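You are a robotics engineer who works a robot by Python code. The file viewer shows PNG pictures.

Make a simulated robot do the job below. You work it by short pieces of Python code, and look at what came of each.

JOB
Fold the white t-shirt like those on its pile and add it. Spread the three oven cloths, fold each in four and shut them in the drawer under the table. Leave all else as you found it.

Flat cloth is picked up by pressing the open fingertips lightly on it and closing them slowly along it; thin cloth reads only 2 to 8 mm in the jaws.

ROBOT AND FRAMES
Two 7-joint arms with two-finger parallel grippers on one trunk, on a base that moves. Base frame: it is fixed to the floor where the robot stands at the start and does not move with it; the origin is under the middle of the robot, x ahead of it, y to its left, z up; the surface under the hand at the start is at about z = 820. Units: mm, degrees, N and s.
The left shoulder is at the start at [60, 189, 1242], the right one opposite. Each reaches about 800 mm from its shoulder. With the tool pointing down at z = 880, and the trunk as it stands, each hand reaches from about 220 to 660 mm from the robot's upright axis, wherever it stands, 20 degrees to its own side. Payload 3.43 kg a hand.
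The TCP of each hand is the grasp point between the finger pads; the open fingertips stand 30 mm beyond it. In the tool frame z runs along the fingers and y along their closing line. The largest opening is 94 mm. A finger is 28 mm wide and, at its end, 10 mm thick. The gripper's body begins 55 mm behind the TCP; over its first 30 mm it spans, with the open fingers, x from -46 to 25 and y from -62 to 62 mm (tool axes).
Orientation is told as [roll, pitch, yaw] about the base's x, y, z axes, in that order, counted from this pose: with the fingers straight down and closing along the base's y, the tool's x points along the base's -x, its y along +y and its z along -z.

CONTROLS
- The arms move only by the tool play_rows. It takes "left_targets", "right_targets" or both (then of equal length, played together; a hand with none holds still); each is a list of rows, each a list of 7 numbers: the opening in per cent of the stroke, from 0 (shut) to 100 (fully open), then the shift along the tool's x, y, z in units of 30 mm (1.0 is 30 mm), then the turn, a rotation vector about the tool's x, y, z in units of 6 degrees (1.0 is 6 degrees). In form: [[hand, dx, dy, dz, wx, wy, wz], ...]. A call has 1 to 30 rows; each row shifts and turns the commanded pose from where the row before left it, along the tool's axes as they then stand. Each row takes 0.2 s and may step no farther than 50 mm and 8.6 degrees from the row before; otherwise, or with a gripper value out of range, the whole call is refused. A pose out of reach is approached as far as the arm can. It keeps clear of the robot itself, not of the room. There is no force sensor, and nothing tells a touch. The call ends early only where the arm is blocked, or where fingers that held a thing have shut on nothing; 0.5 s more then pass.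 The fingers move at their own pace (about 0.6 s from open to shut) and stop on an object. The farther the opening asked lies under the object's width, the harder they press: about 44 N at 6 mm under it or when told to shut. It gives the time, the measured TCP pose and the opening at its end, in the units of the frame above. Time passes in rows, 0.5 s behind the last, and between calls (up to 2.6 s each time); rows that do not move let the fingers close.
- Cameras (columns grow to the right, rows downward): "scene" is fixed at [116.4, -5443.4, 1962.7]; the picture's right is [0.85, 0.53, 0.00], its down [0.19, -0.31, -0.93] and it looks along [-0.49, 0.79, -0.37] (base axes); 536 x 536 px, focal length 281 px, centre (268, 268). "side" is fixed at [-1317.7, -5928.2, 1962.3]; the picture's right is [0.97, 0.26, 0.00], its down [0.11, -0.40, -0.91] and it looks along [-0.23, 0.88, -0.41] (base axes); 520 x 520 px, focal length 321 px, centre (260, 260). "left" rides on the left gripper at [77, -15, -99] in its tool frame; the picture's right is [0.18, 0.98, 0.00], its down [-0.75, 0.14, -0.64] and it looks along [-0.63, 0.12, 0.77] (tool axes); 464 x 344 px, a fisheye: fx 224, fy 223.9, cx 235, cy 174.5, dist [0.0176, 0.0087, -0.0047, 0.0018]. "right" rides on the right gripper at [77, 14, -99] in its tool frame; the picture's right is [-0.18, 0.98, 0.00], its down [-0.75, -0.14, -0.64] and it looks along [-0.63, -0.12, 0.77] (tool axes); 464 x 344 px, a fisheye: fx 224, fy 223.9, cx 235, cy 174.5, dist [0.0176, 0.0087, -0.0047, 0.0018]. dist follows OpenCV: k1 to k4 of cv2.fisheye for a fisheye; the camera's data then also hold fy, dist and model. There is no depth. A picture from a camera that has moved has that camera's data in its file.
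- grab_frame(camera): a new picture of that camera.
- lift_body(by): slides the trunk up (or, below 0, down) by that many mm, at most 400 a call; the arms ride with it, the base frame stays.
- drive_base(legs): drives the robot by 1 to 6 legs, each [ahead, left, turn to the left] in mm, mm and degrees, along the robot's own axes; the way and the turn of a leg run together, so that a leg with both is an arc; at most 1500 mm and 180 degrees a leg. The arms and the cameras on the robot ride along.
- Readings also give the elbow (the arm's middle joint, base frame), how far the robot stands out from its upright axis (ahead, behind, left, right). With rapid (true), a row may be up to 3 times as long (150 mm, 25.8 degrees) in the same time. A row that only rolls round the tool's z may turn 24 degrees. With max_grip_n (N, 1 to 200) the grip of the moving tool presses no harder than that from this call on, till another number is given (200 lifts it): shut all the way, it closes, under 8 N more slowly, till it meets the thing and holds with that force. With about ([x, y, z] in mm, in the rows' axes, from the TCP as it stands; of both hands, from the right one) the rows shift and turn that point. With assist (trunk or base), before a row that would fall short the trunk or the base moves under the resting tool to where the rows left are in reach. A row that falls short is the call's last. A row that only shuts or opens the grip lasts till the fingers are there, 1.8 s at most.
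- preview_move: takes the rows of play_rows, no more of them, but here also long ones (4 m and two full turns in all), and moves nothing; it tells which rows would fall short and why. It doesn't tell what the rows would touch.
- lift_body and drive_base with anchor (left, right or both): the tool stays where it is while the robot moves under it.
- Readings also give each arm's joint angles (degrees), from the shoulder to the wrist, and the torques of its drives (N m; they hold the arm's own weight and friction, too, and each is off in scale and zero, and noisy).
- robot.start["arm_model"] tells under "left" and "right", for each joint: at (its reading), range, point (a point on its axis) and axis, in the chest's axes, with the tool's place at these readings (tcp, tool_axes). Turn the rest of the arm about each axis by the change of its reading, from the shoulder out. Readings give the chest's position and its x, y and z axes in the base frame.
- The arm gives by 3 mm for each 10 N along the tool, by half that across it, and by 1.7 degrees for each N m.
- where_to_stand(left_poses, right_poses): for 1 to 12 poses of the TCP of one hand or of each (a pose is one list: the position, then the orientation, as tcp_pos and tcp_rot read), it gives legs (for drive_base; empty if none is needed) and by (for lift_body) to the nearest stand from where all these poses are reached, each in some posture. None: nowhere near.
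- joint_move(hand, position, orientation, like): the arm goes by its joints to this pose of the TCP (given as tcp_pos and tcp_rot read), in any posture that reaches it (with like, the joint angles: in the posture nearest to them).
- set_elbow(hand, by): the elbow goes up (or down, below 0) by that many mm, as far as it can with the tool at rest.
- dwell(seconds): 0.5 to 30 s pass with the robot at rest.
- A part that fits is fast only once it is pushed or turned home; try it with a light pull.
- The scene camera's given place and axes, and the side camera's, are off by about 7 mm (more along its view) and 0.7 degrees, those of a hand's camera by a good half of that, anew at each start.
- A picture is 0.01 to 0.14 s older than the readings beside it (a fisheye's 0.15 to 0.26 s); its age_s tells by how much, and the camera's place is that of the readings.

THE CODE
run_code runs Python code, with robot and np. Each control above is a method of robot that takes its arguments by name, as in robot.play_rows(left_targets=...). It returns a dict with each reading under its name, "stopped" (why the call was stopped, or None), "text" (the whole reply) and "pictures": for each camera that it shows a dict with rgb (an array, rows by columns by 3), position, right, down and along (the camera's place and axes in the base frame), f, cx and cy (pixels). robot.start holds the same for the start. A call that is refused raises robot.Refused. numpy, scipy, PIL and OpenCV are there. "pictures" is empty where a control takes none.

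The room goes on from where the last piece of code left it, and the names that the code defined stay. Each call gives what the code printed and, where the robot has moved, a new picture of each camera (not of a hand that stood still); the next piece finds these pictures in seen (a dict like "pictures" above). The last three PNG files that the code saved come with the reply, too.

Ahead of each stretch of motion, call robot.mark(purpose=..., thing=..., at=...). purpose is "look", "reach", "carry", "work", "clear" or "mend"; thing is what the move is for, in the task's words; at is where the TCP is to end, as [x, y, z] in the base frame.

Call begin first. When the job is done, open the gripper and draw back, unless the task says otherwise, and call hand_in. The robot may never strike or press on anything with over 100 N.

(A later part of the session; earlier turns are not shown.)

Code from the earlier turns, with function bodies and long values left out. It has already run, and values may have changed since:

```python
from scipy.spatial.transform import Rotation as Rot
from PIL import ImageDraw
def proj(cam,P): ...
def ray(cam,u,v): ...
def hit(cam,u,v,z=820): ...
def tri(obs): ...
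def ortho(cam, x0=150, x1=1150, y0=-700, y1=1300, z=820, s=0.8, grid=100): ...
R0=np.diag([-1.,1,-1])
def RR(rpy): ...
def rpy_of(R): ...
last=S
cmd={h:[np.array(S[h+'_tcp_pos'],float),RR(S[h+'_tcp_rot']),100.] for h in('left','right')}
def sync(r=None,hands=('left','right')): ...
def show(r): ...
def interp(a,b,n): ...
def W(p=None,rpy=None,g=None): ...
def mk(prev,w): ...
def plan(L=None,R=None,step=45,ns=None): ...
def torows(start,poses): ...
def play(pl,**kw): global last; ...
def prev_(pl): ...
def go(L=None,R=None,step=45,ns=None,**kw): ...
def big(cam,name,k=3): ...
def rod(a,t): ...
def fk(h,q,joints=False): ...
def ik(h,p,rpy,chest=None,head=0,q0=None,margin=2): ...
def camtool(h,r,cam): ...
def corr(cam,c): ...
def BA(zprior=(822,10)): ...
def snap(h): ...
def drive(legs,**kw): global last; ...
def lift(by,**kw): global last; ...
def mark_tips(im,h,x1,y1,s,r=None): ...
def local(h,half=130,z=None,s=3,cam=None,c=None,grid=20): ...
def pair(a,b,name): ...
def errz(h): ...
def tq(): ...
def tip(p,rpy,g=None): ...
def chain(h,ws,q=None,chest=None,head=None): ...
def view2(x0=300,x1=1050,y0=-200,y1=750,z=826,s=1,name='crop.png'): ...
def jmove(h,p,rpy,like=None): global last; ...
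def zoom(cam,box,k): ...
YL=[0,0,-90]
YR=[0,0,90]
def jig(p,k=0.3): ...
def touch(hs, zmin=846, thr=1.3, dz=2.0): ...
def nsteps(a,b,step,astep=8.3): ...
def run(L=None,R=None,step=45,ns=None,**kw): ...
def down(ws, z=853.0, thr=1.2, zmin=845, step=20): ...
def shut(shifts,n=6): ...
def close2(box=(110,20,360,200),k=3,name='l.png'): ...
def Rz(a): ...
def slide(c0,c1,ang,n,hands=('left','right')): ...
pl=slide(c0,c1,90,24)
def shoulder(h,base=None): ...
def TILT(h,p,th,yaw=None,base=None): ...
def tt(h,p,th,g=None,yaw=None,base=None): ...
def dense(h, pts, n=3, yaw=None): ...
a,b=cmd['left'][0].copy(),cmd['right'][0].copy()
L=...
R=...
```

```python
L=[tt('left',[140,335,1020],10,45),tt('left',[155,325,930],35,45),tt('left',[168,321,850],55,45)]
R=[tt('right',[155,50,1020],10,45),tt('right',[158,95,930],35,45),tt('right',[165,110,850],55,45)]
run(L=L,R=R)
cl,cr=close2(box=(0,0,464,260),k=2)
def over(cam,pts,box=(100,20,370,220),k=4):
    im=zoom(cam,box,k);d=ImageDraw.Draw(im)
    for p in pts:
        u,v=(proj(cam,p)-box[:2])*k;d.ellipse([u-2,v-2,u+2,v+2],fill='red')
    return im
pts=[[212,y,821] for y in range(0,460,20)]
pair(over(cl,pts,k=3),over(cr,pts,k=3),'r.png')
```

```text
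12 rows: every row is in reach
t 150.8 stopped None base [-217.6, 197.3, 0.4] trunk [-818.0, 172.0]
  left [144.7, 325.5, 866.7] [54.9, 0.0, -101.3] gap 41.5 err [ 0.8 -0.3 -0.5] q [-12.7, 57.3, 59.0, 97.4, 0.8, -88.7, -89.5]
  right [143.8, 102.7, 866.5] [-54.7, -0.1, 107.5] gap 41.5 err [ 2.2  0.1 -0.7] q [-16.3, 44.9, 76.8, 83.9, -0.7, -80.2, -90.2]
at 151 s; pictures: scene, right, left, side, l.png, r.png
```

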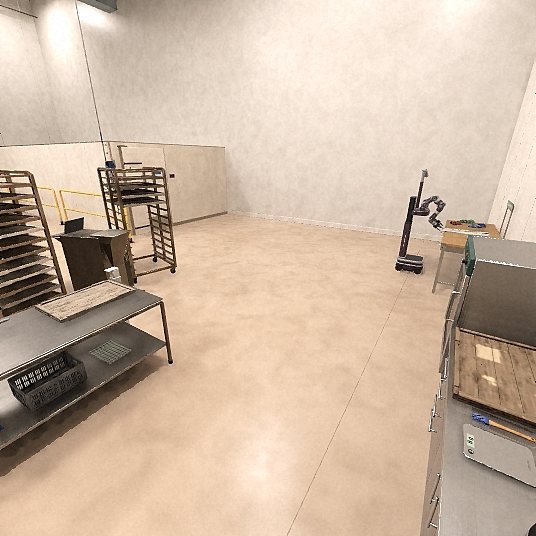

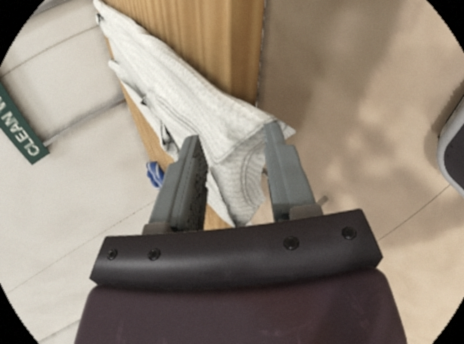

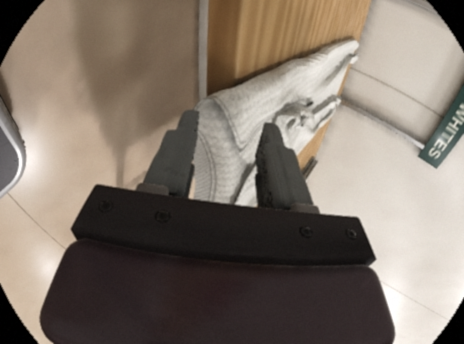

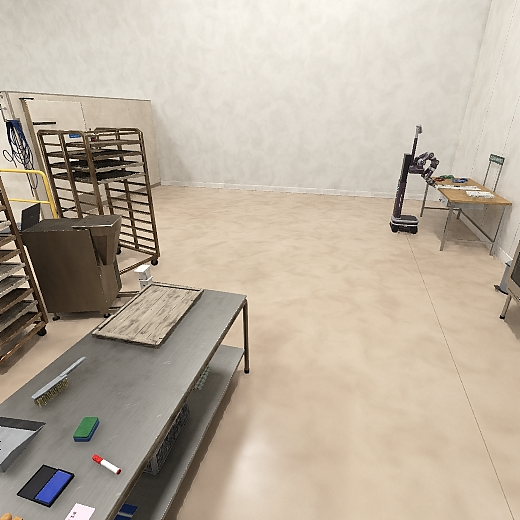

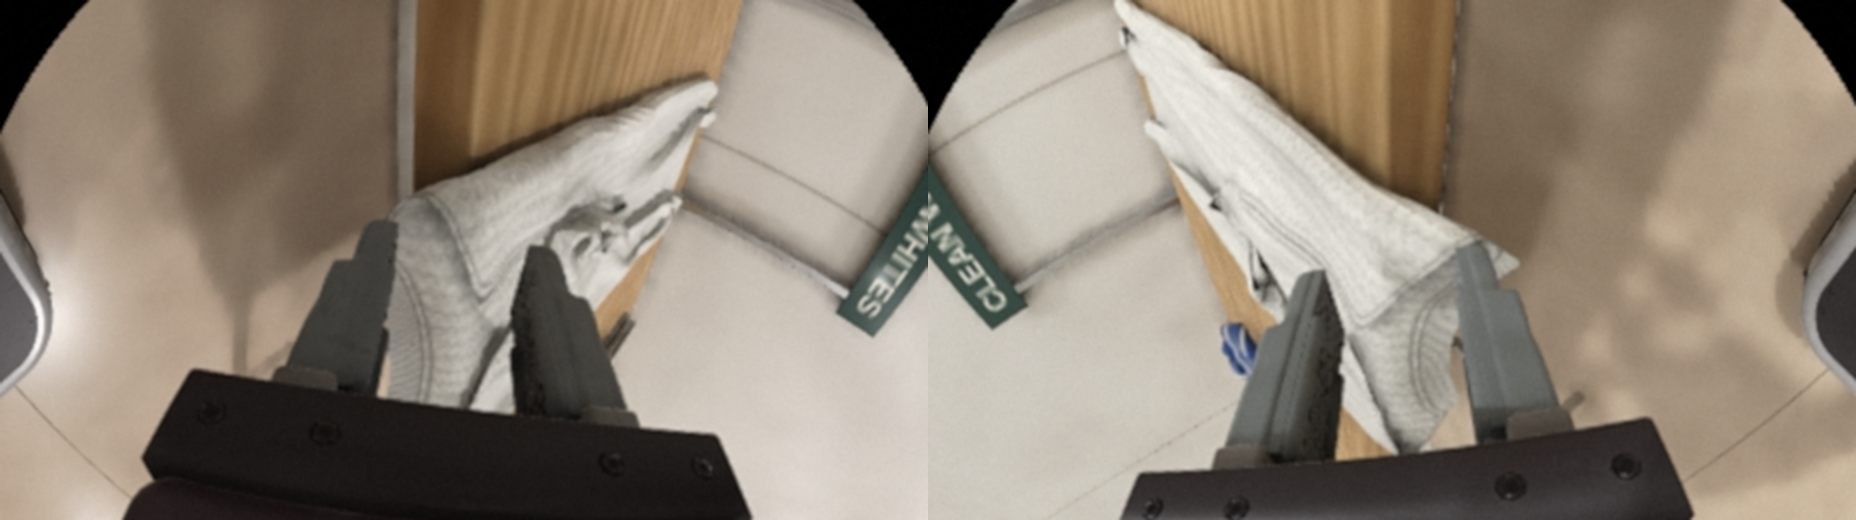

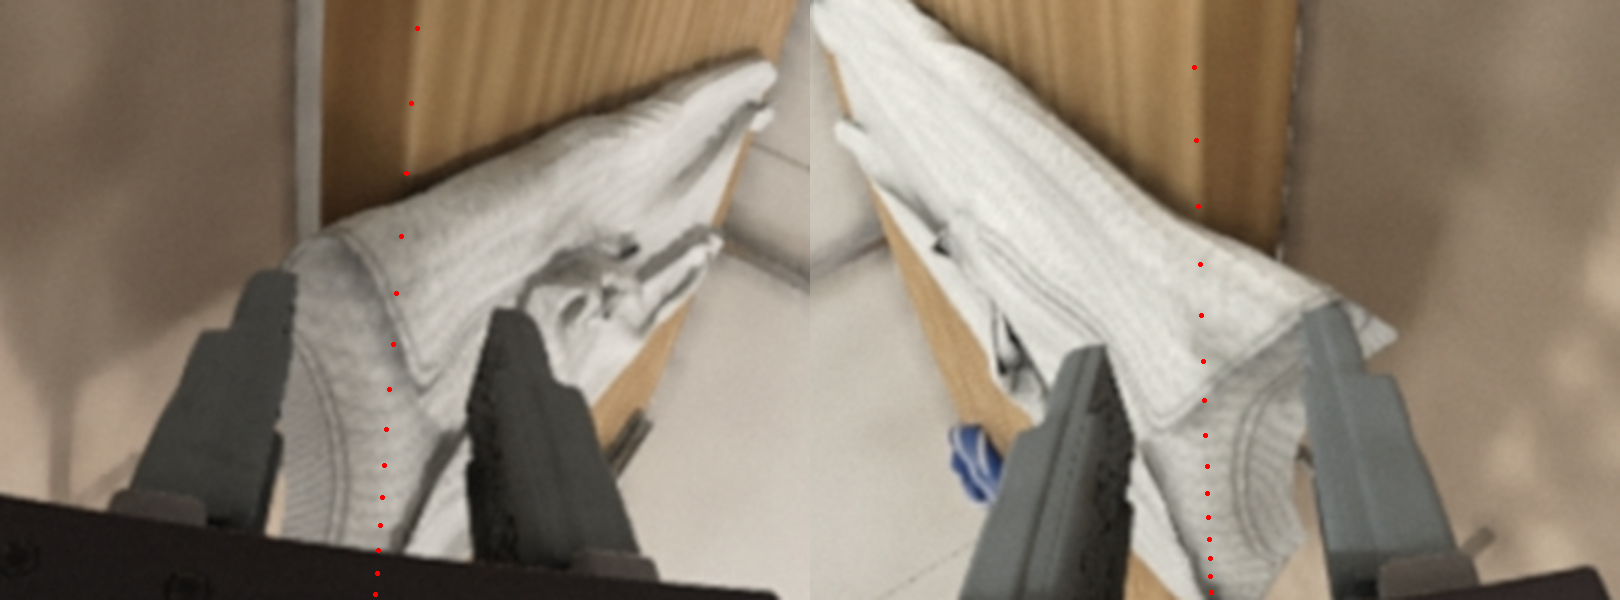

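```python
L=[tt('left',[166,322,820],56,66),tt('left',[200,316,819],60,62)]
R=[tt('right',[158,106,818],56,66),tt('right',[197,117,818],60,62)]
run(L=L,R=R,step=15)
close2(box=(100,20,370,220),k=3,name='r.png')
go(L=[tt('left',[202,316,823],60,0)],R=[tt('right',[200,118,823],60,0)],ns=[5])
close2(box=(100,20,370,220),k=3)
```

```text
6 rows: every row is in reach
t 152.9 stopped None base [-217.6, 197.3, 0.4] trunk [-818.0, 172.0]
  left [176.2, 321.1, 834.0] [60.0, 0.0, -101.0] gap 59.5 err [1.7 0.1 0. ] q [-12.4, 66.8, 56.5, 85.1, 0.9, -88.5, -89.6]
  right [173.8, 109.6, 832.1] [-59.9, -0.1, 107.0] gap 59.5 err [ 1.6  0.2 -0.9] q [-16.2, 57.3, 74.0, 70.1, -0.4, -81.3, -90.1]
t 154.4 stopped None base [-217.6, 197.3, 0.4] trunk [-818.0, 172.0]
  left [178.6, 320.5, 839.0] [60.3, 0.0, -101.0] gap 7.3 err [ 2.1 -0.5  1. ] q [-12.3, 65.8, 56.5, 85.7, 0.8, -88.4, -89.6]
  right [177.6, 110.2, 839.7] [-60.5, -0.2, 107.0] gap 7.5 err [ 2.4 -0.2  1.7] q [-15.9, 55.8, 74.0, 71.1, -0.7, -81.4, -90.1]
at 155 s; pictures: scene, right, left, side, r.png, l.png
```

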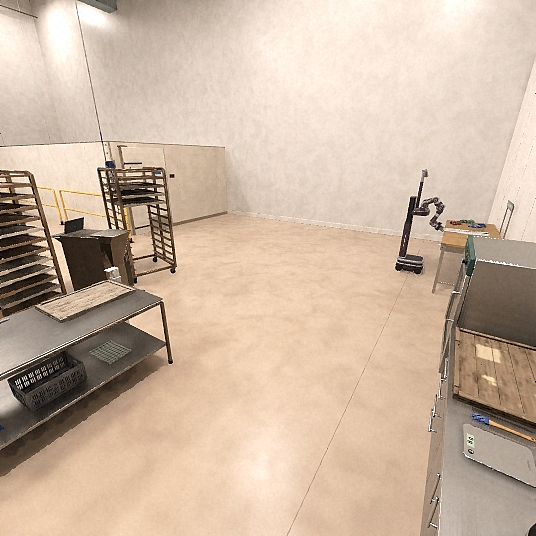

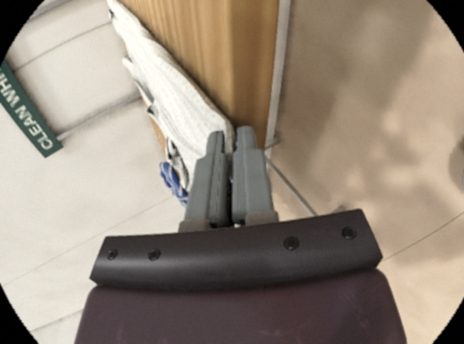

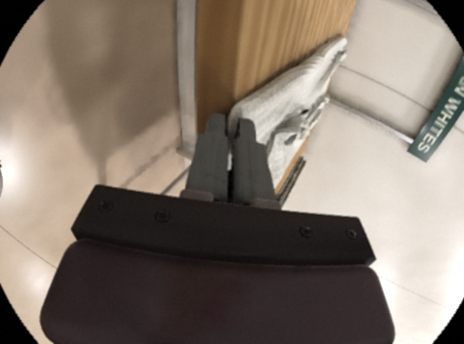

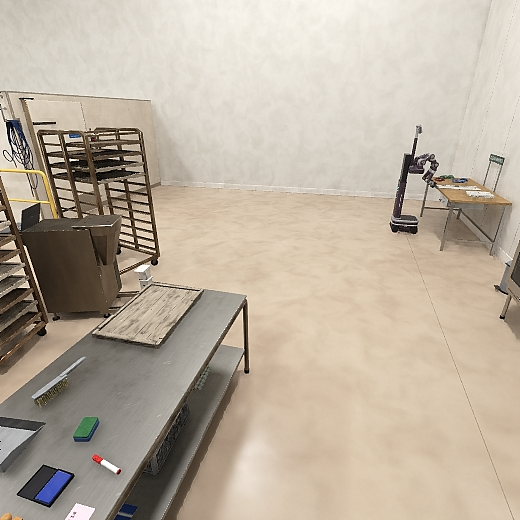

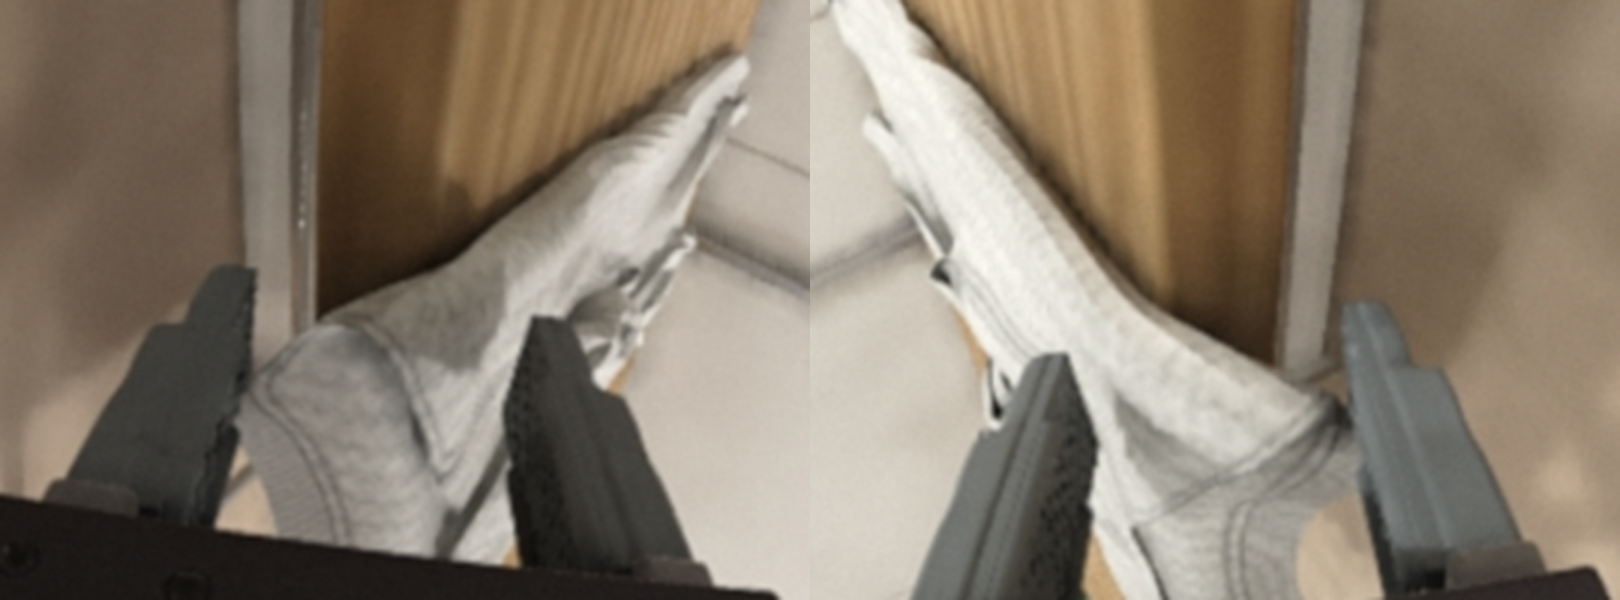

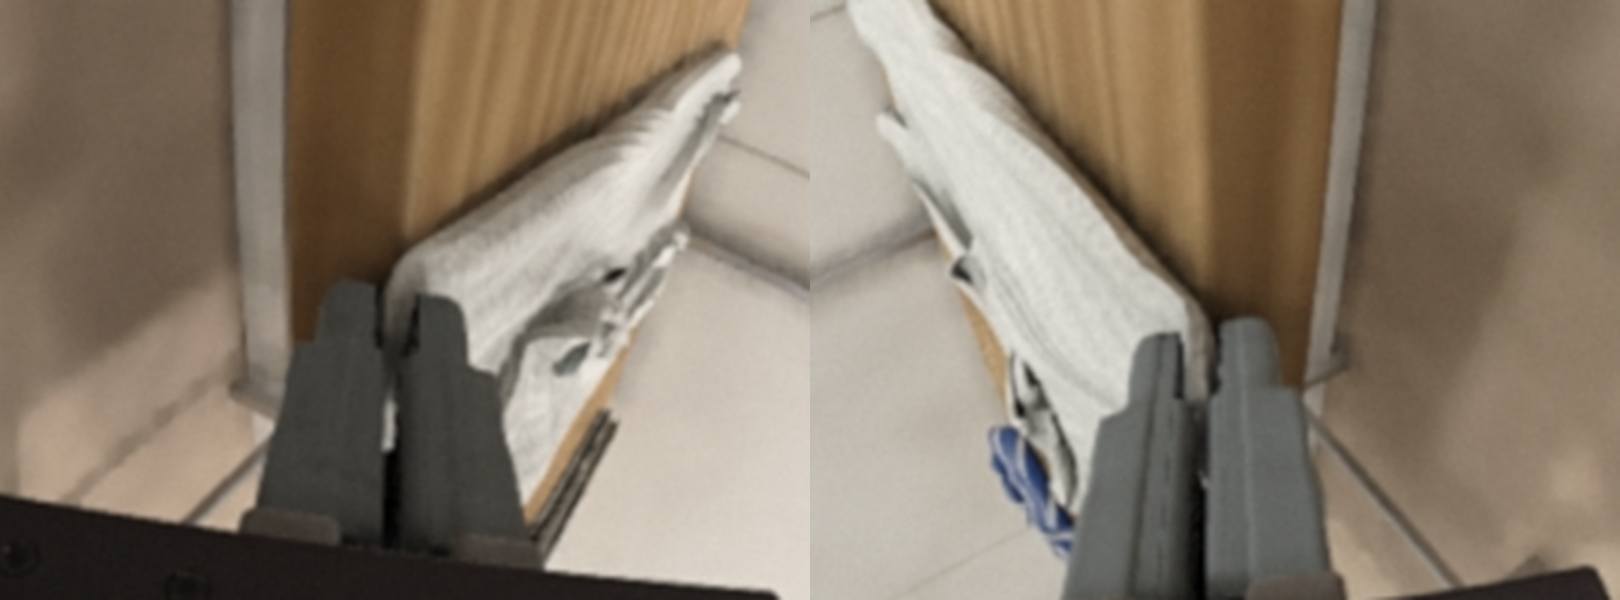

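```python
robot.mark(purpose='work',thing='white t-shirt, fold in half',at=[600,205,865])
L=dense('left',[([202,316,823],60,0),([205,316,900],50,0),([185,313,1150],12,0)],4)
R=dense('right',[([200,118,823],60,0),([205,115,900],50,0),([185,110,1150],12,0)],4)
chain('left',L[1::2])
run(L=L,R=R,step=35)
cl,cr=view2(100,950,-200,650);close2(box=(0,0,464,344),k=2)
```

```text
left [179. 321. 879.] [  55.    0. -101.] 0.0 [-12.  54.  55.  97.   0. -82. -90.]
left [182. 320. 919.] [  50.   -0. -101.] 0.0 [-12.  43.  52. 108.   0. -73. -90.]
left [ 180.  318. 1051.] [  31.    0. -101.] 0.0 [-12.  13.  31. 129.  -0. -24. -90.]
left [ 179.  314. 1179.] [  12.    0. -102.] 0.0 [-12.   4.  12. 119.   0.  33. -90.]
12 rows: every row is in reach
t 157.6 stopped None base [-217.6, 197.3, 0.4] trunk [-818.0, 172.0]
  left [180.7, 315.0, 1178.8] [12.0, -0.1, -101.9] gap 4.1 err [ 1.8  0.7 -0.5] q [-12.7, 2.0, 15.5, 117.7, 0.0, 32.8, -89.6]
  right [180.6, 108.0, 1179.3] [-12.0, 0.0, 106.6] gap 6.4 err [ 1.6 -0.2 -0. ] q [-15.8, -0.7, 20.9, 113.6, 0.1, 34.0, -90.4]
at 158 s; pictures: scene, right, left, side, crop.png, l.png
```

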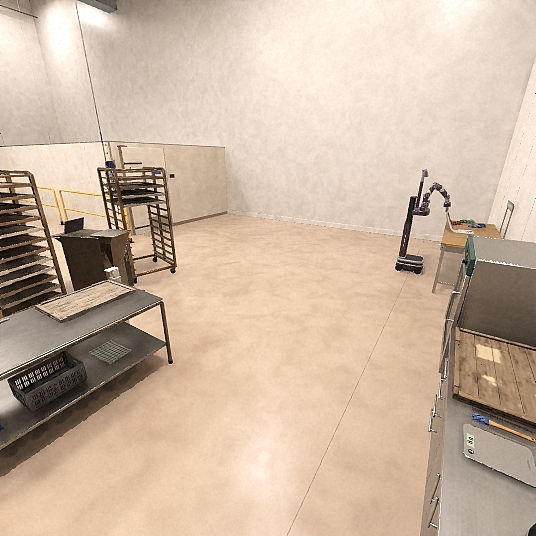

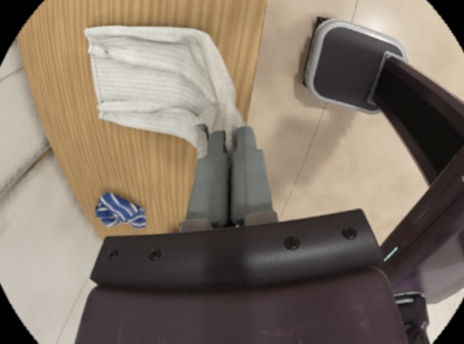

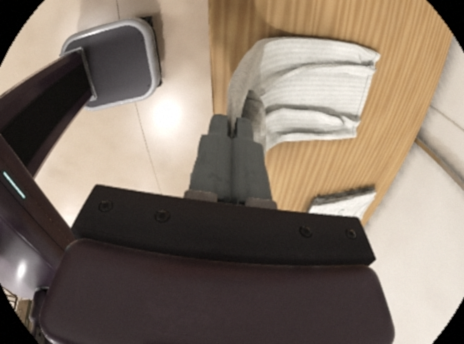

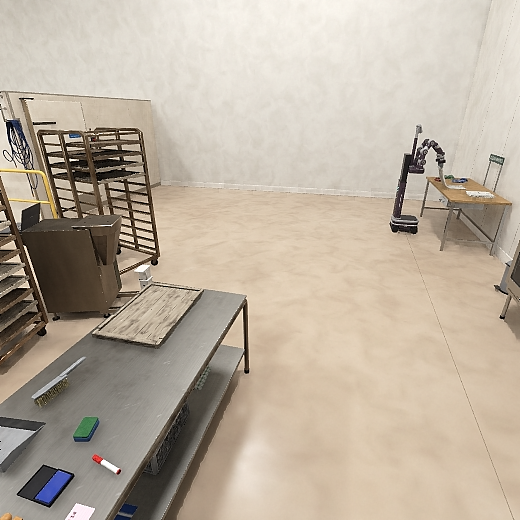

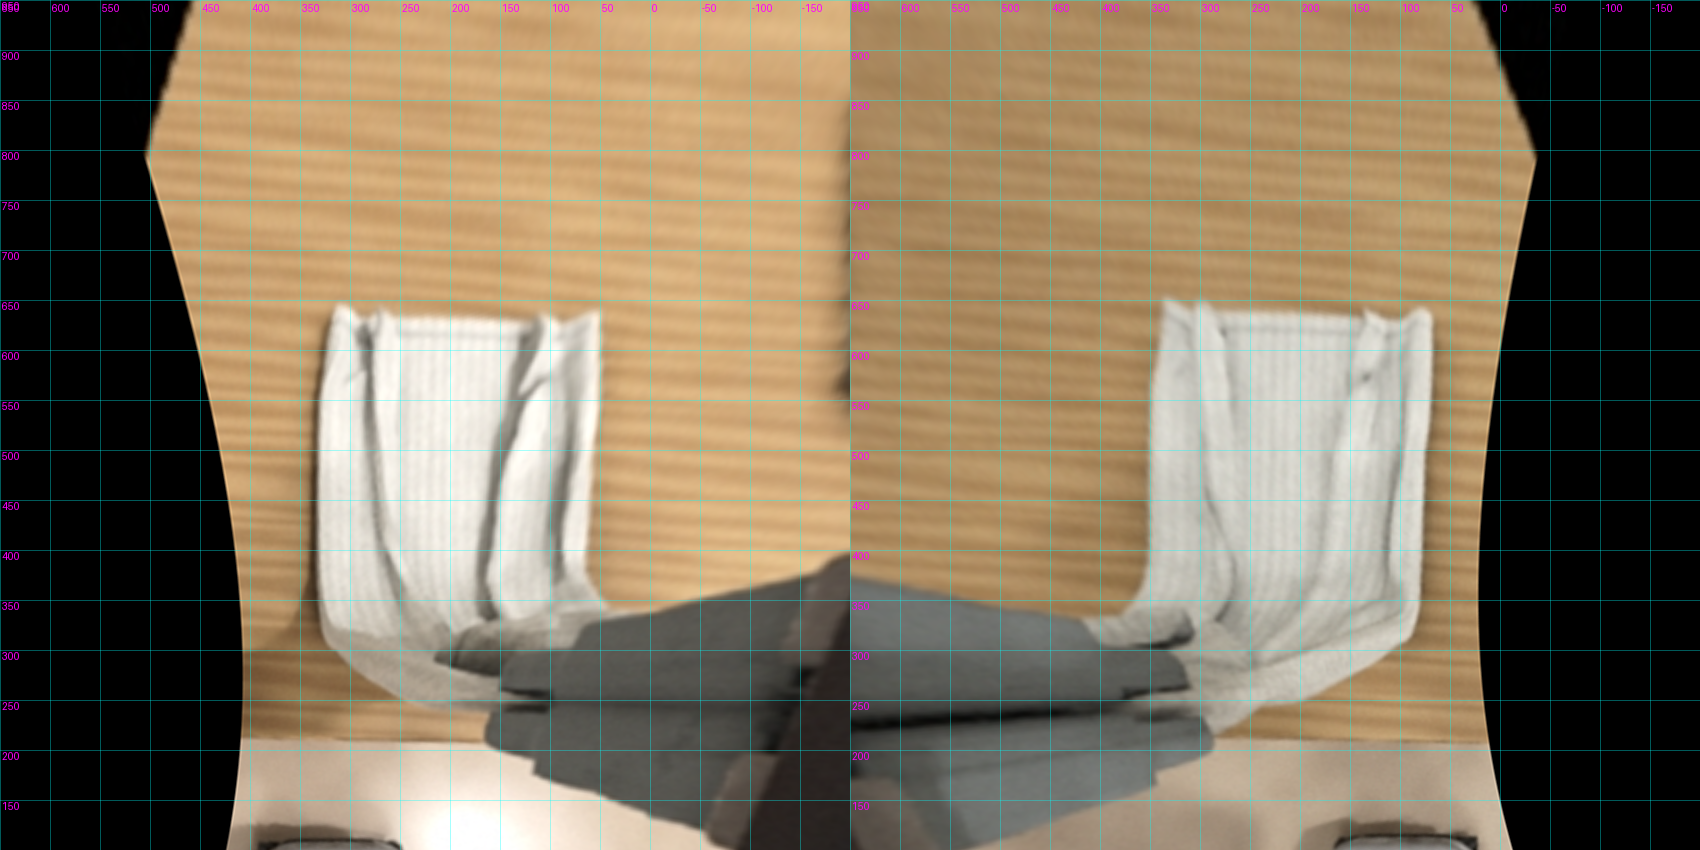

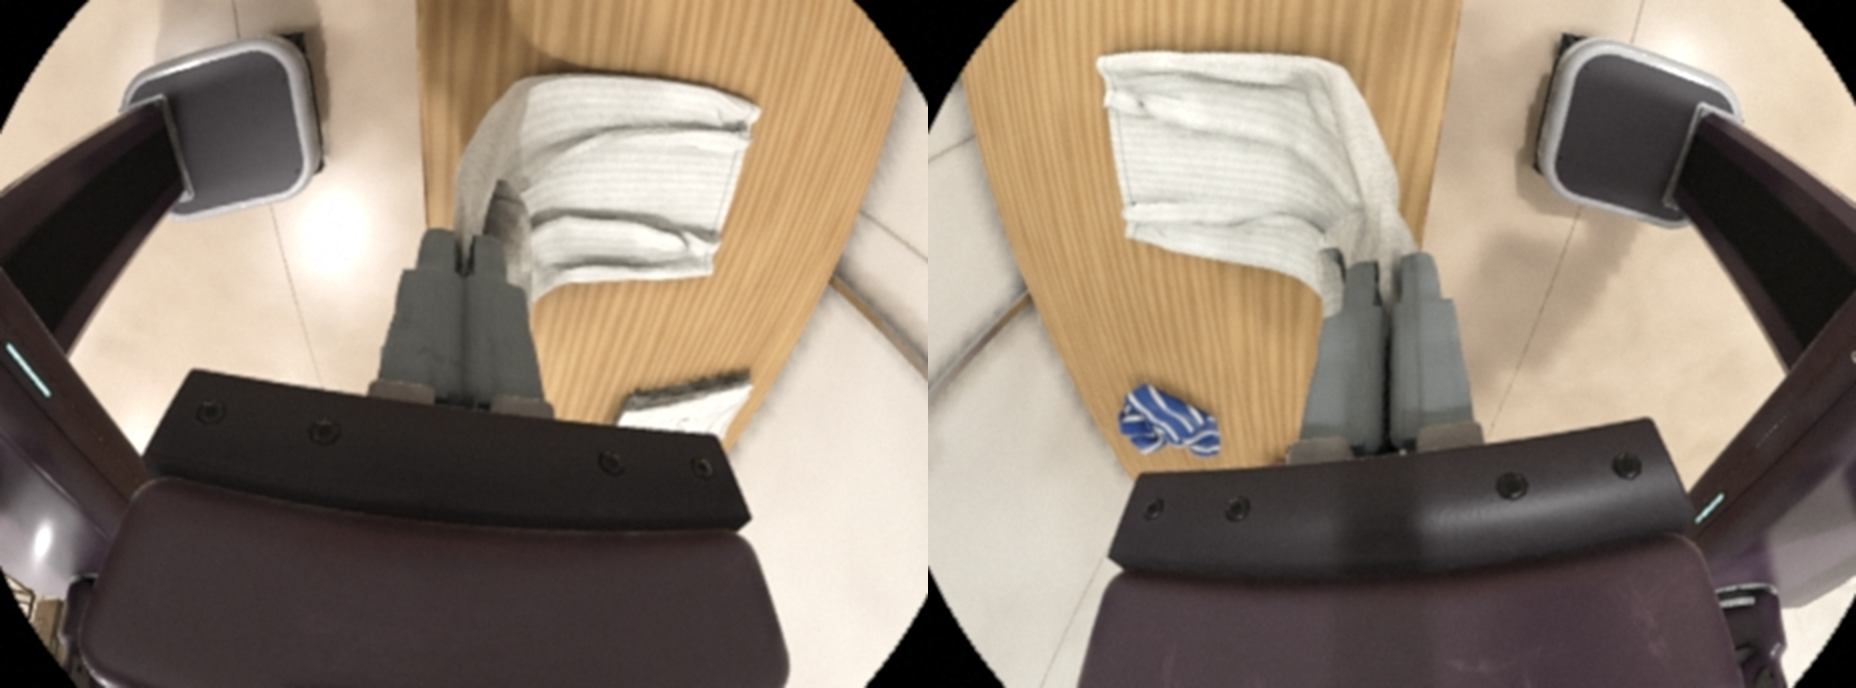

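```python
run(L=[tt('left',[178,308,1090],8)],R=[tt('right',[178,104,1090],8)],step=25)
drive([[245,-8,0]])
def tipnow(h): return cmd[h][0]+30*cmd[h][1][:,2]
a,b=tipnow('left'),tipnow('right');print(a,b)
L=dense('left',[(a,8,0),([500,299,965],3,0),([585,297,868],0,0)],3)
R=dense('right',[(b,8,0),([500,95,965],3,0),([585,93,868],0,0)],3)
run(L=L,R=R,step=30)
cl,cr=view2(150,800,-100,500,z=832,s=1.4);close2(box=(0,0,464,260),k=2)
```

```text
3 rows: every row is in reach
t 159.5 stopped None base [-217.6, 197.3, 0.4] trunk [-818.0, 172.0]
  left [175.1, 309.4, 1119.2] [8.3, -0.1, -102.9] gap 4.1 err [ 1.2  0.5 -0.5] q [-13.8, 8.5, 20.3, 117.0, 0.0, 25.8, -89.5]
  right [175.5, 103.0, 1119.3] [-8.0, -0.2, 106.0] gap 6.4 err [ 1.5  0.1 -0.4] q [-15.1, 5.7, 25.7, 113.2, 0.5, 27.4, -91.0]
t 162.1 stopped None base [30.0, 194.8, 0.9] trunk [-820.0, 170.0]
  left [422.6, 306.3, 1118.4] [7.7, -0.1, -102.5] gap 4.1 err [0. 0. 0.] q [-13.8, 9.0, 20.1, 116.5, 0.0, 26.6, -89.5]
  right [423.7, 99.7, 1118.6] [-7.8, -0.2, 106.4] gap 6.4 err [0. 0. 0.] q [-15.1, 5.8, 25.6, 113.1, 0.5, 27.5, -91.0]
[ 426.51307477  305.37934467 1088.67054929] [ 427.57652224  100.94907343 1088.87774587]
12 rows: every row is in reach
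t 166.0 stopped None base [29.9, 194.8, 0.9] trunk [-820.0, 170.0]
  left [584.6, 295.3, 898.7] [0.2, -0.2, -100.2] gap 4.1 err [-0.4 -1.7  0.7] q [-10.8, 67.9, 12.8, 61.7, 0.3, 37.3, -90.5]
  right [583.6, 93.7, 898.8] [-0.2, 0.1, 99.9] gap 6.4 err [-1.4  0.7  0.8] q [-9.5, 64.8, 17.7, 60.5, -0.2, 36.6, -89.5]
at 166 s; pictures: scene, right, left, side, crop.png, l.png
```

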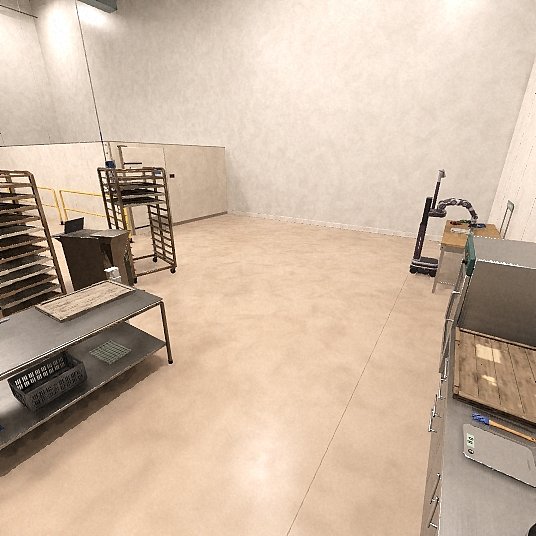

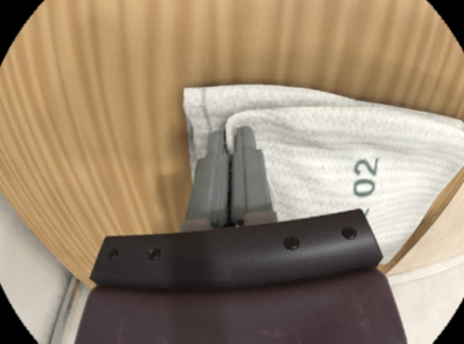

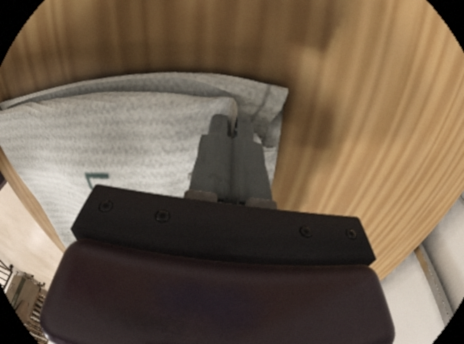

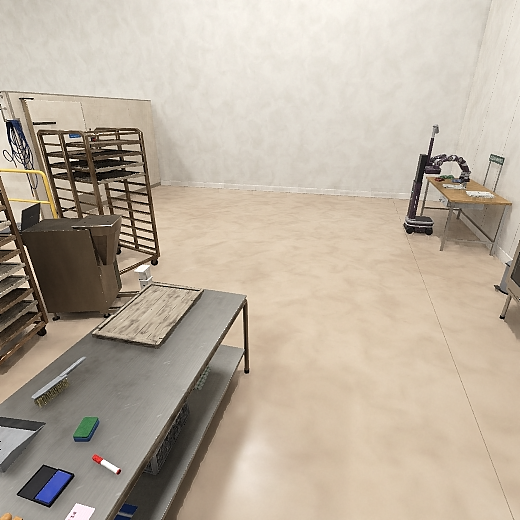

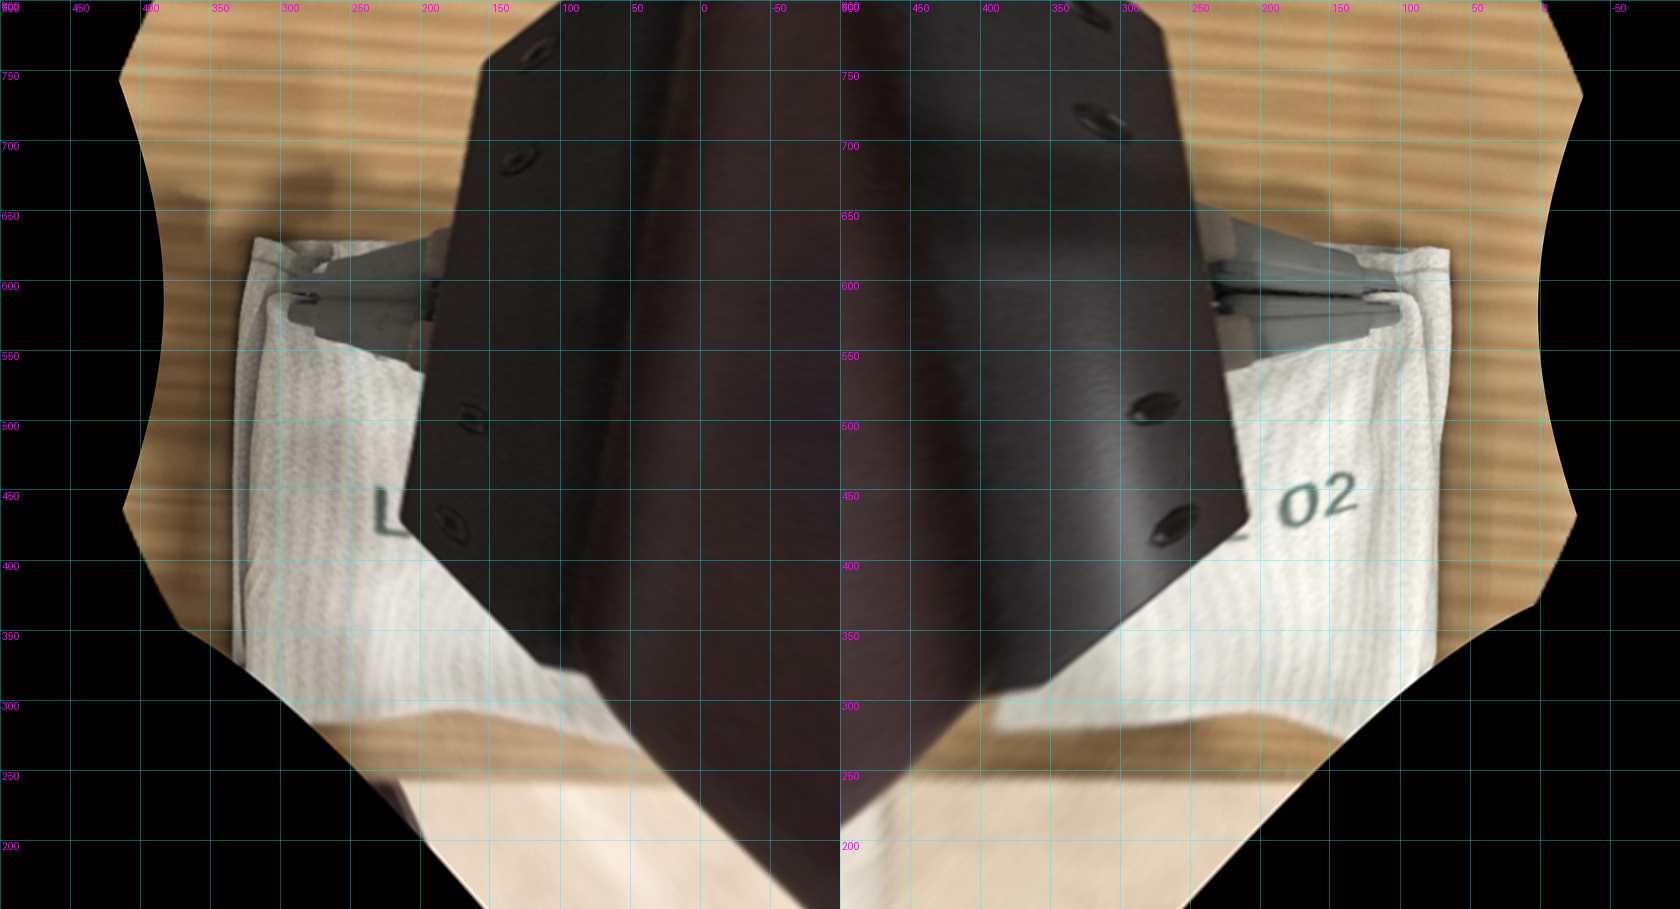

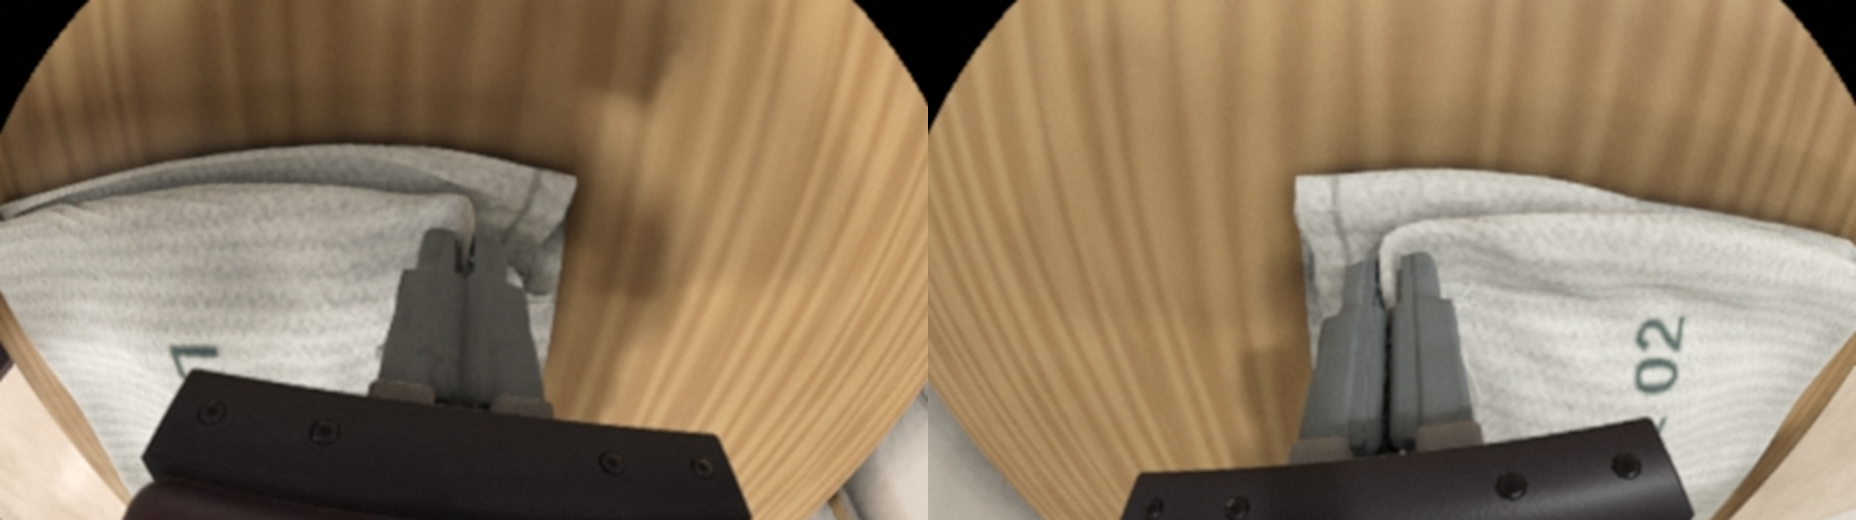

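```python
L=[tt('left',[600,298,853],0,0),tt('left',[612,298,856],2,32),tt('left',[640,298,868],5,32),tt('left',[630,298,930],5,50)]
R=[tt('right',[598,91,853],0,0),tt('right',[610,91,856],2,32),tt('right',[638,91,868],5,32),tt('right',[630,91,930],5,50)]
run(L=L,R=R,step=[10,10,12,35],ns=[0,3,0,0])
robot.mark(purpose='reach',thing='white t-shirt, to slide it to the edge',at=[400,200,900])
run(L=[W([430,340,1060],[0,0,-80],50)],R=[W([430,50,1060],[0,0,80],50)])
cl,cr=view2(150,800,-100,500,z=835,s=1.4);close2(box=(0,0,464,260),k=2)
```

```text
11 rows: every row is in reach
t 169.4 stopped None base [29.9, 194.8, 0.9] trunk [-820.0, 170.0]
  left [625.9, 297.8, 962.5] [5.0, -0.1, -98.9] gap 46.8 err [-1.5 -0.6  2.6] q [-9.8, 63.9, 9.7, 59.8, 0.1, 41.5, -90.0]
  right [625.6, 90.6, 961.9] [-5.3, -0.2, 98.9] gap 47.5 err [-1.8  0.   2. ] q [-8.3, 60.5, 14.7, 59.2, 0.2, 40.1, -90.0]
6 rows: every row is in reach
t 171.9 stopped None base [29.9, 194.8, 0.9] trunk [-820.0, 170.0]
  left [429.0, 339.8, 1060.6] [0.1, 0.1, -80.1] gap 46.8 err [-1.  -0.2  0.6] q [-8.1, 18.8, 24.6, 108.7, -0.3, 27.8, -72.6]
  right [428.3, 50.1, 1060.6] [0.0, -0.1, 80.2] gap 47.5 err [-1.7  0.1  0.6] q [-6.8, 15.2, 29.7, 106.9, 0.2, 28.0, -72.7]
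at 172 s; pictures: scene, right, left, side, crop.png, l.png
```

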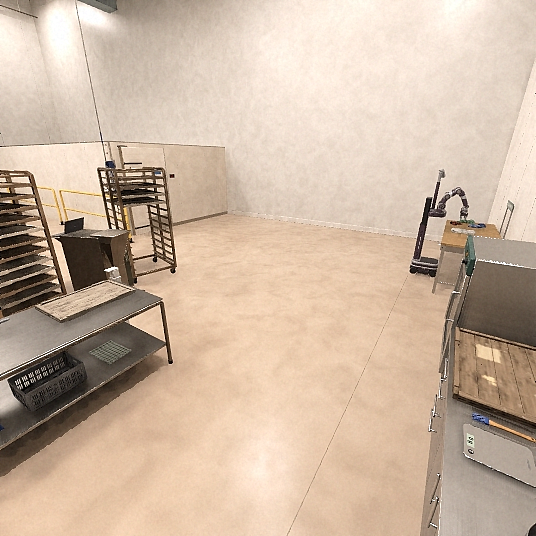

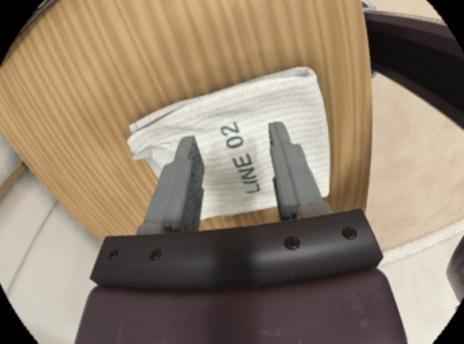

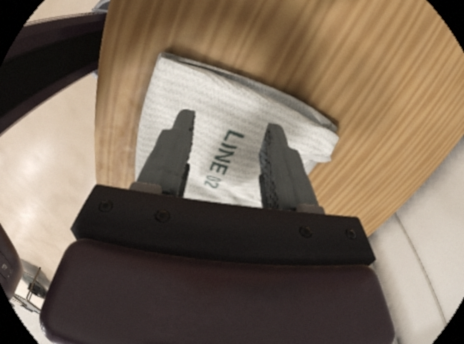

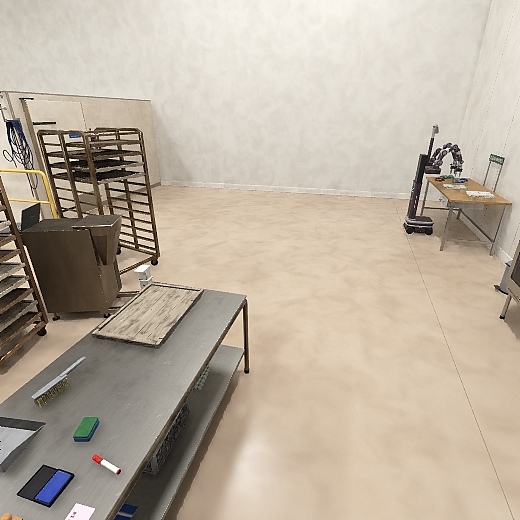

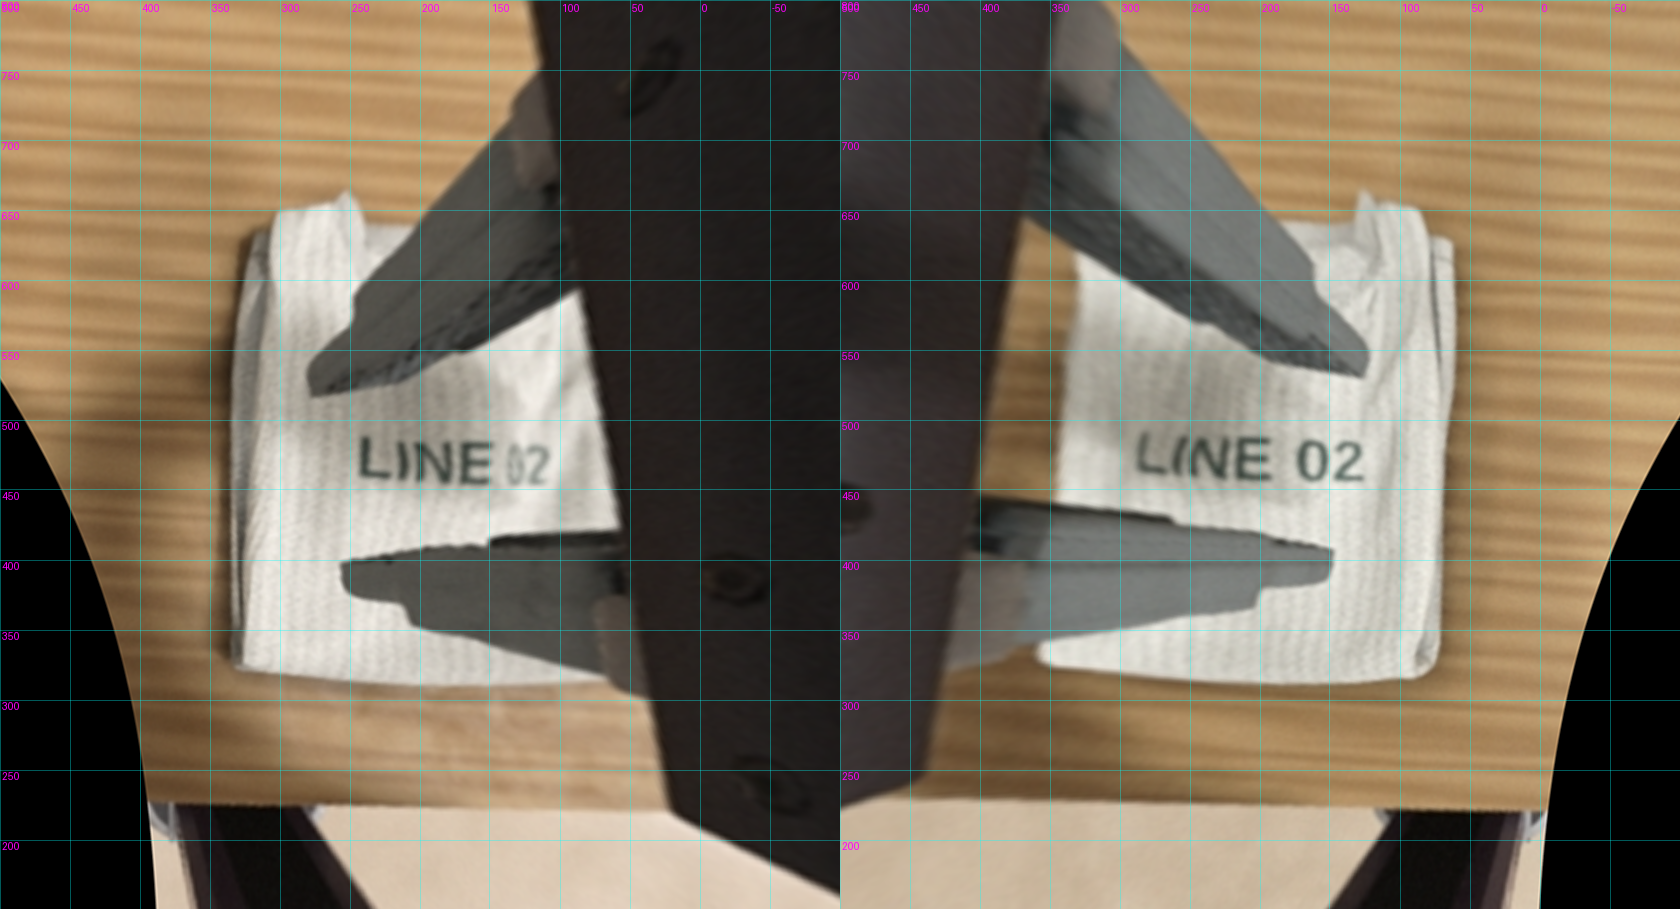

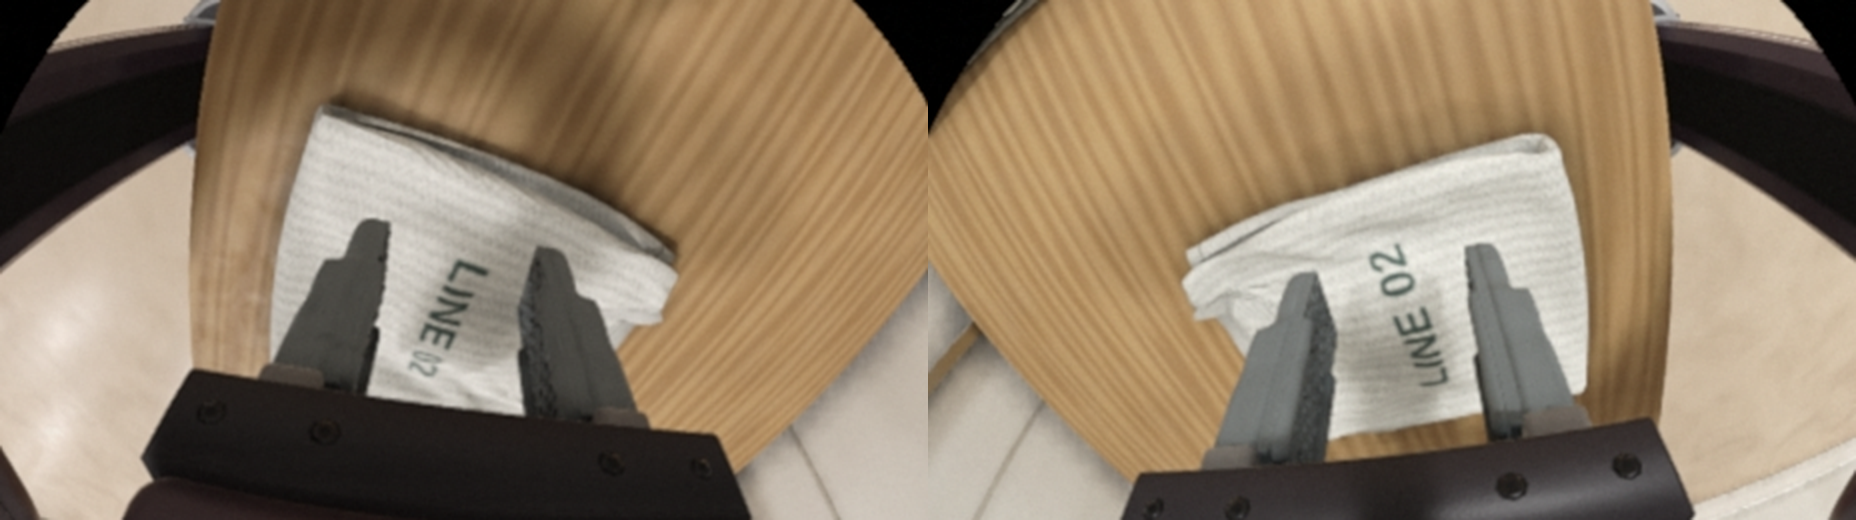

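```python
robot.mark(purpose='work',thing='white t-shirt, slide to the edge',at=[305,200,860])
down({'left':([445,292],YL,50),'right':([445,112],YR,50)},z=860,thr=1.8,step=35)
a,b=cmd['left'][0].copy(),cmd['right'][0].copy()
run(L=[W(a+[-143,0,-1])],R=[W(b+[-140,0,-1])],step=18)
robot.mark(purpose='reach',thing='white t-shirt, folded edge',at=[178,205,835])
run(L=[W(a+[-143,0,45]),W([400,330,1000],YL,60)],R=[W(b+[-140,0,45]),W([400,75,1000],YR,60)])
drive([[-255,8,-1]])
cl,cr=view2(100,750,-100,500,z=832,s=1.4);close2(box=(0,0,464,260),k=2)
```

```text
t 173.8 stopped None base [29.9, 194.8, 0.9] trunk [-820.0, 170.0]
  left [444.2, 291.4, 863.1] [0.0, 0.0, -90.2] gap 46.8 err [-0.8 -0.6  3.1] q [-15.2, 51.8, 31.8, 86.3, -0.2, 10.1, -75.6]
  right [444.1, 112.7, 862.9] [-0.3, 0.0, 90.0] gap 47.5 err [-0.9  0.7  2.9] q [-16.3, 49.3, 36.6, 83.4, -0.5, 10.3, -72.4]
8 rows: every row is in reach
t 176.1 stopped None base [29.9, 194.8, 0.9] trunk [-820.0, 170.0]
  left [302.0, 291.8, 862.1] [0.4, -0.2, -90.1] gap 46.8 err [ 0.  -0.2  3.1] q [-23.8, 43.2, 44.9, 107.1, 0.0, -15.7, -67.1]
  right [304.4, 113.0, 861.3] [-0.4, -0.2, 90.1] gap 47.5 err [-0.6  1.   2.3] q [-26.2, 38.5, 52.2, 101.2, 0.2, -12.4, -63.2]
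6 rows: every row is in reach
t 178.0 stopped None base [29.9, 194.8, 0.9] trunk [-820.0, 170.0]
  left [398.1, 330.0, 1001.4] [0.1, 0.0, -90.2] gap 56.6 err [-1.9  0.   1.4] q [-10.5, 25.0, 28.3, 112.8, 0.0, 13.7, -80.6]
  right [398.3, 75.3, 1001.1] [0.1, 0.0, 90.2] gap 55.9 err [-1.7  0.3  1.1] q [-12.1, 20.4, 36.0, 108.1, 0.0, 15.5, -77.2]
t 180.2 stopped None base [-224.2, 201.5, -0.1] trunk [-823.0, 167.0]
  left [147.9, 330.6, 1002.0] [0.2, 0.0, -91.1] gap 56.6 err [0. 0. 0.] q [-10.5, 25.0, 28.3, 112.8, -0.1, 13.6, -80.4]
  right [144.1, 75.8, 1001.6] [0.0, 0.1, 89.3] gap 55.9 err [0. 0. 0.] q [-12.2, 20.4, 36.0, 108.1, -0.2, 15.5, -76.9]
at 180 s; pictures: scene, right, left, side, crop.png, l.png
```

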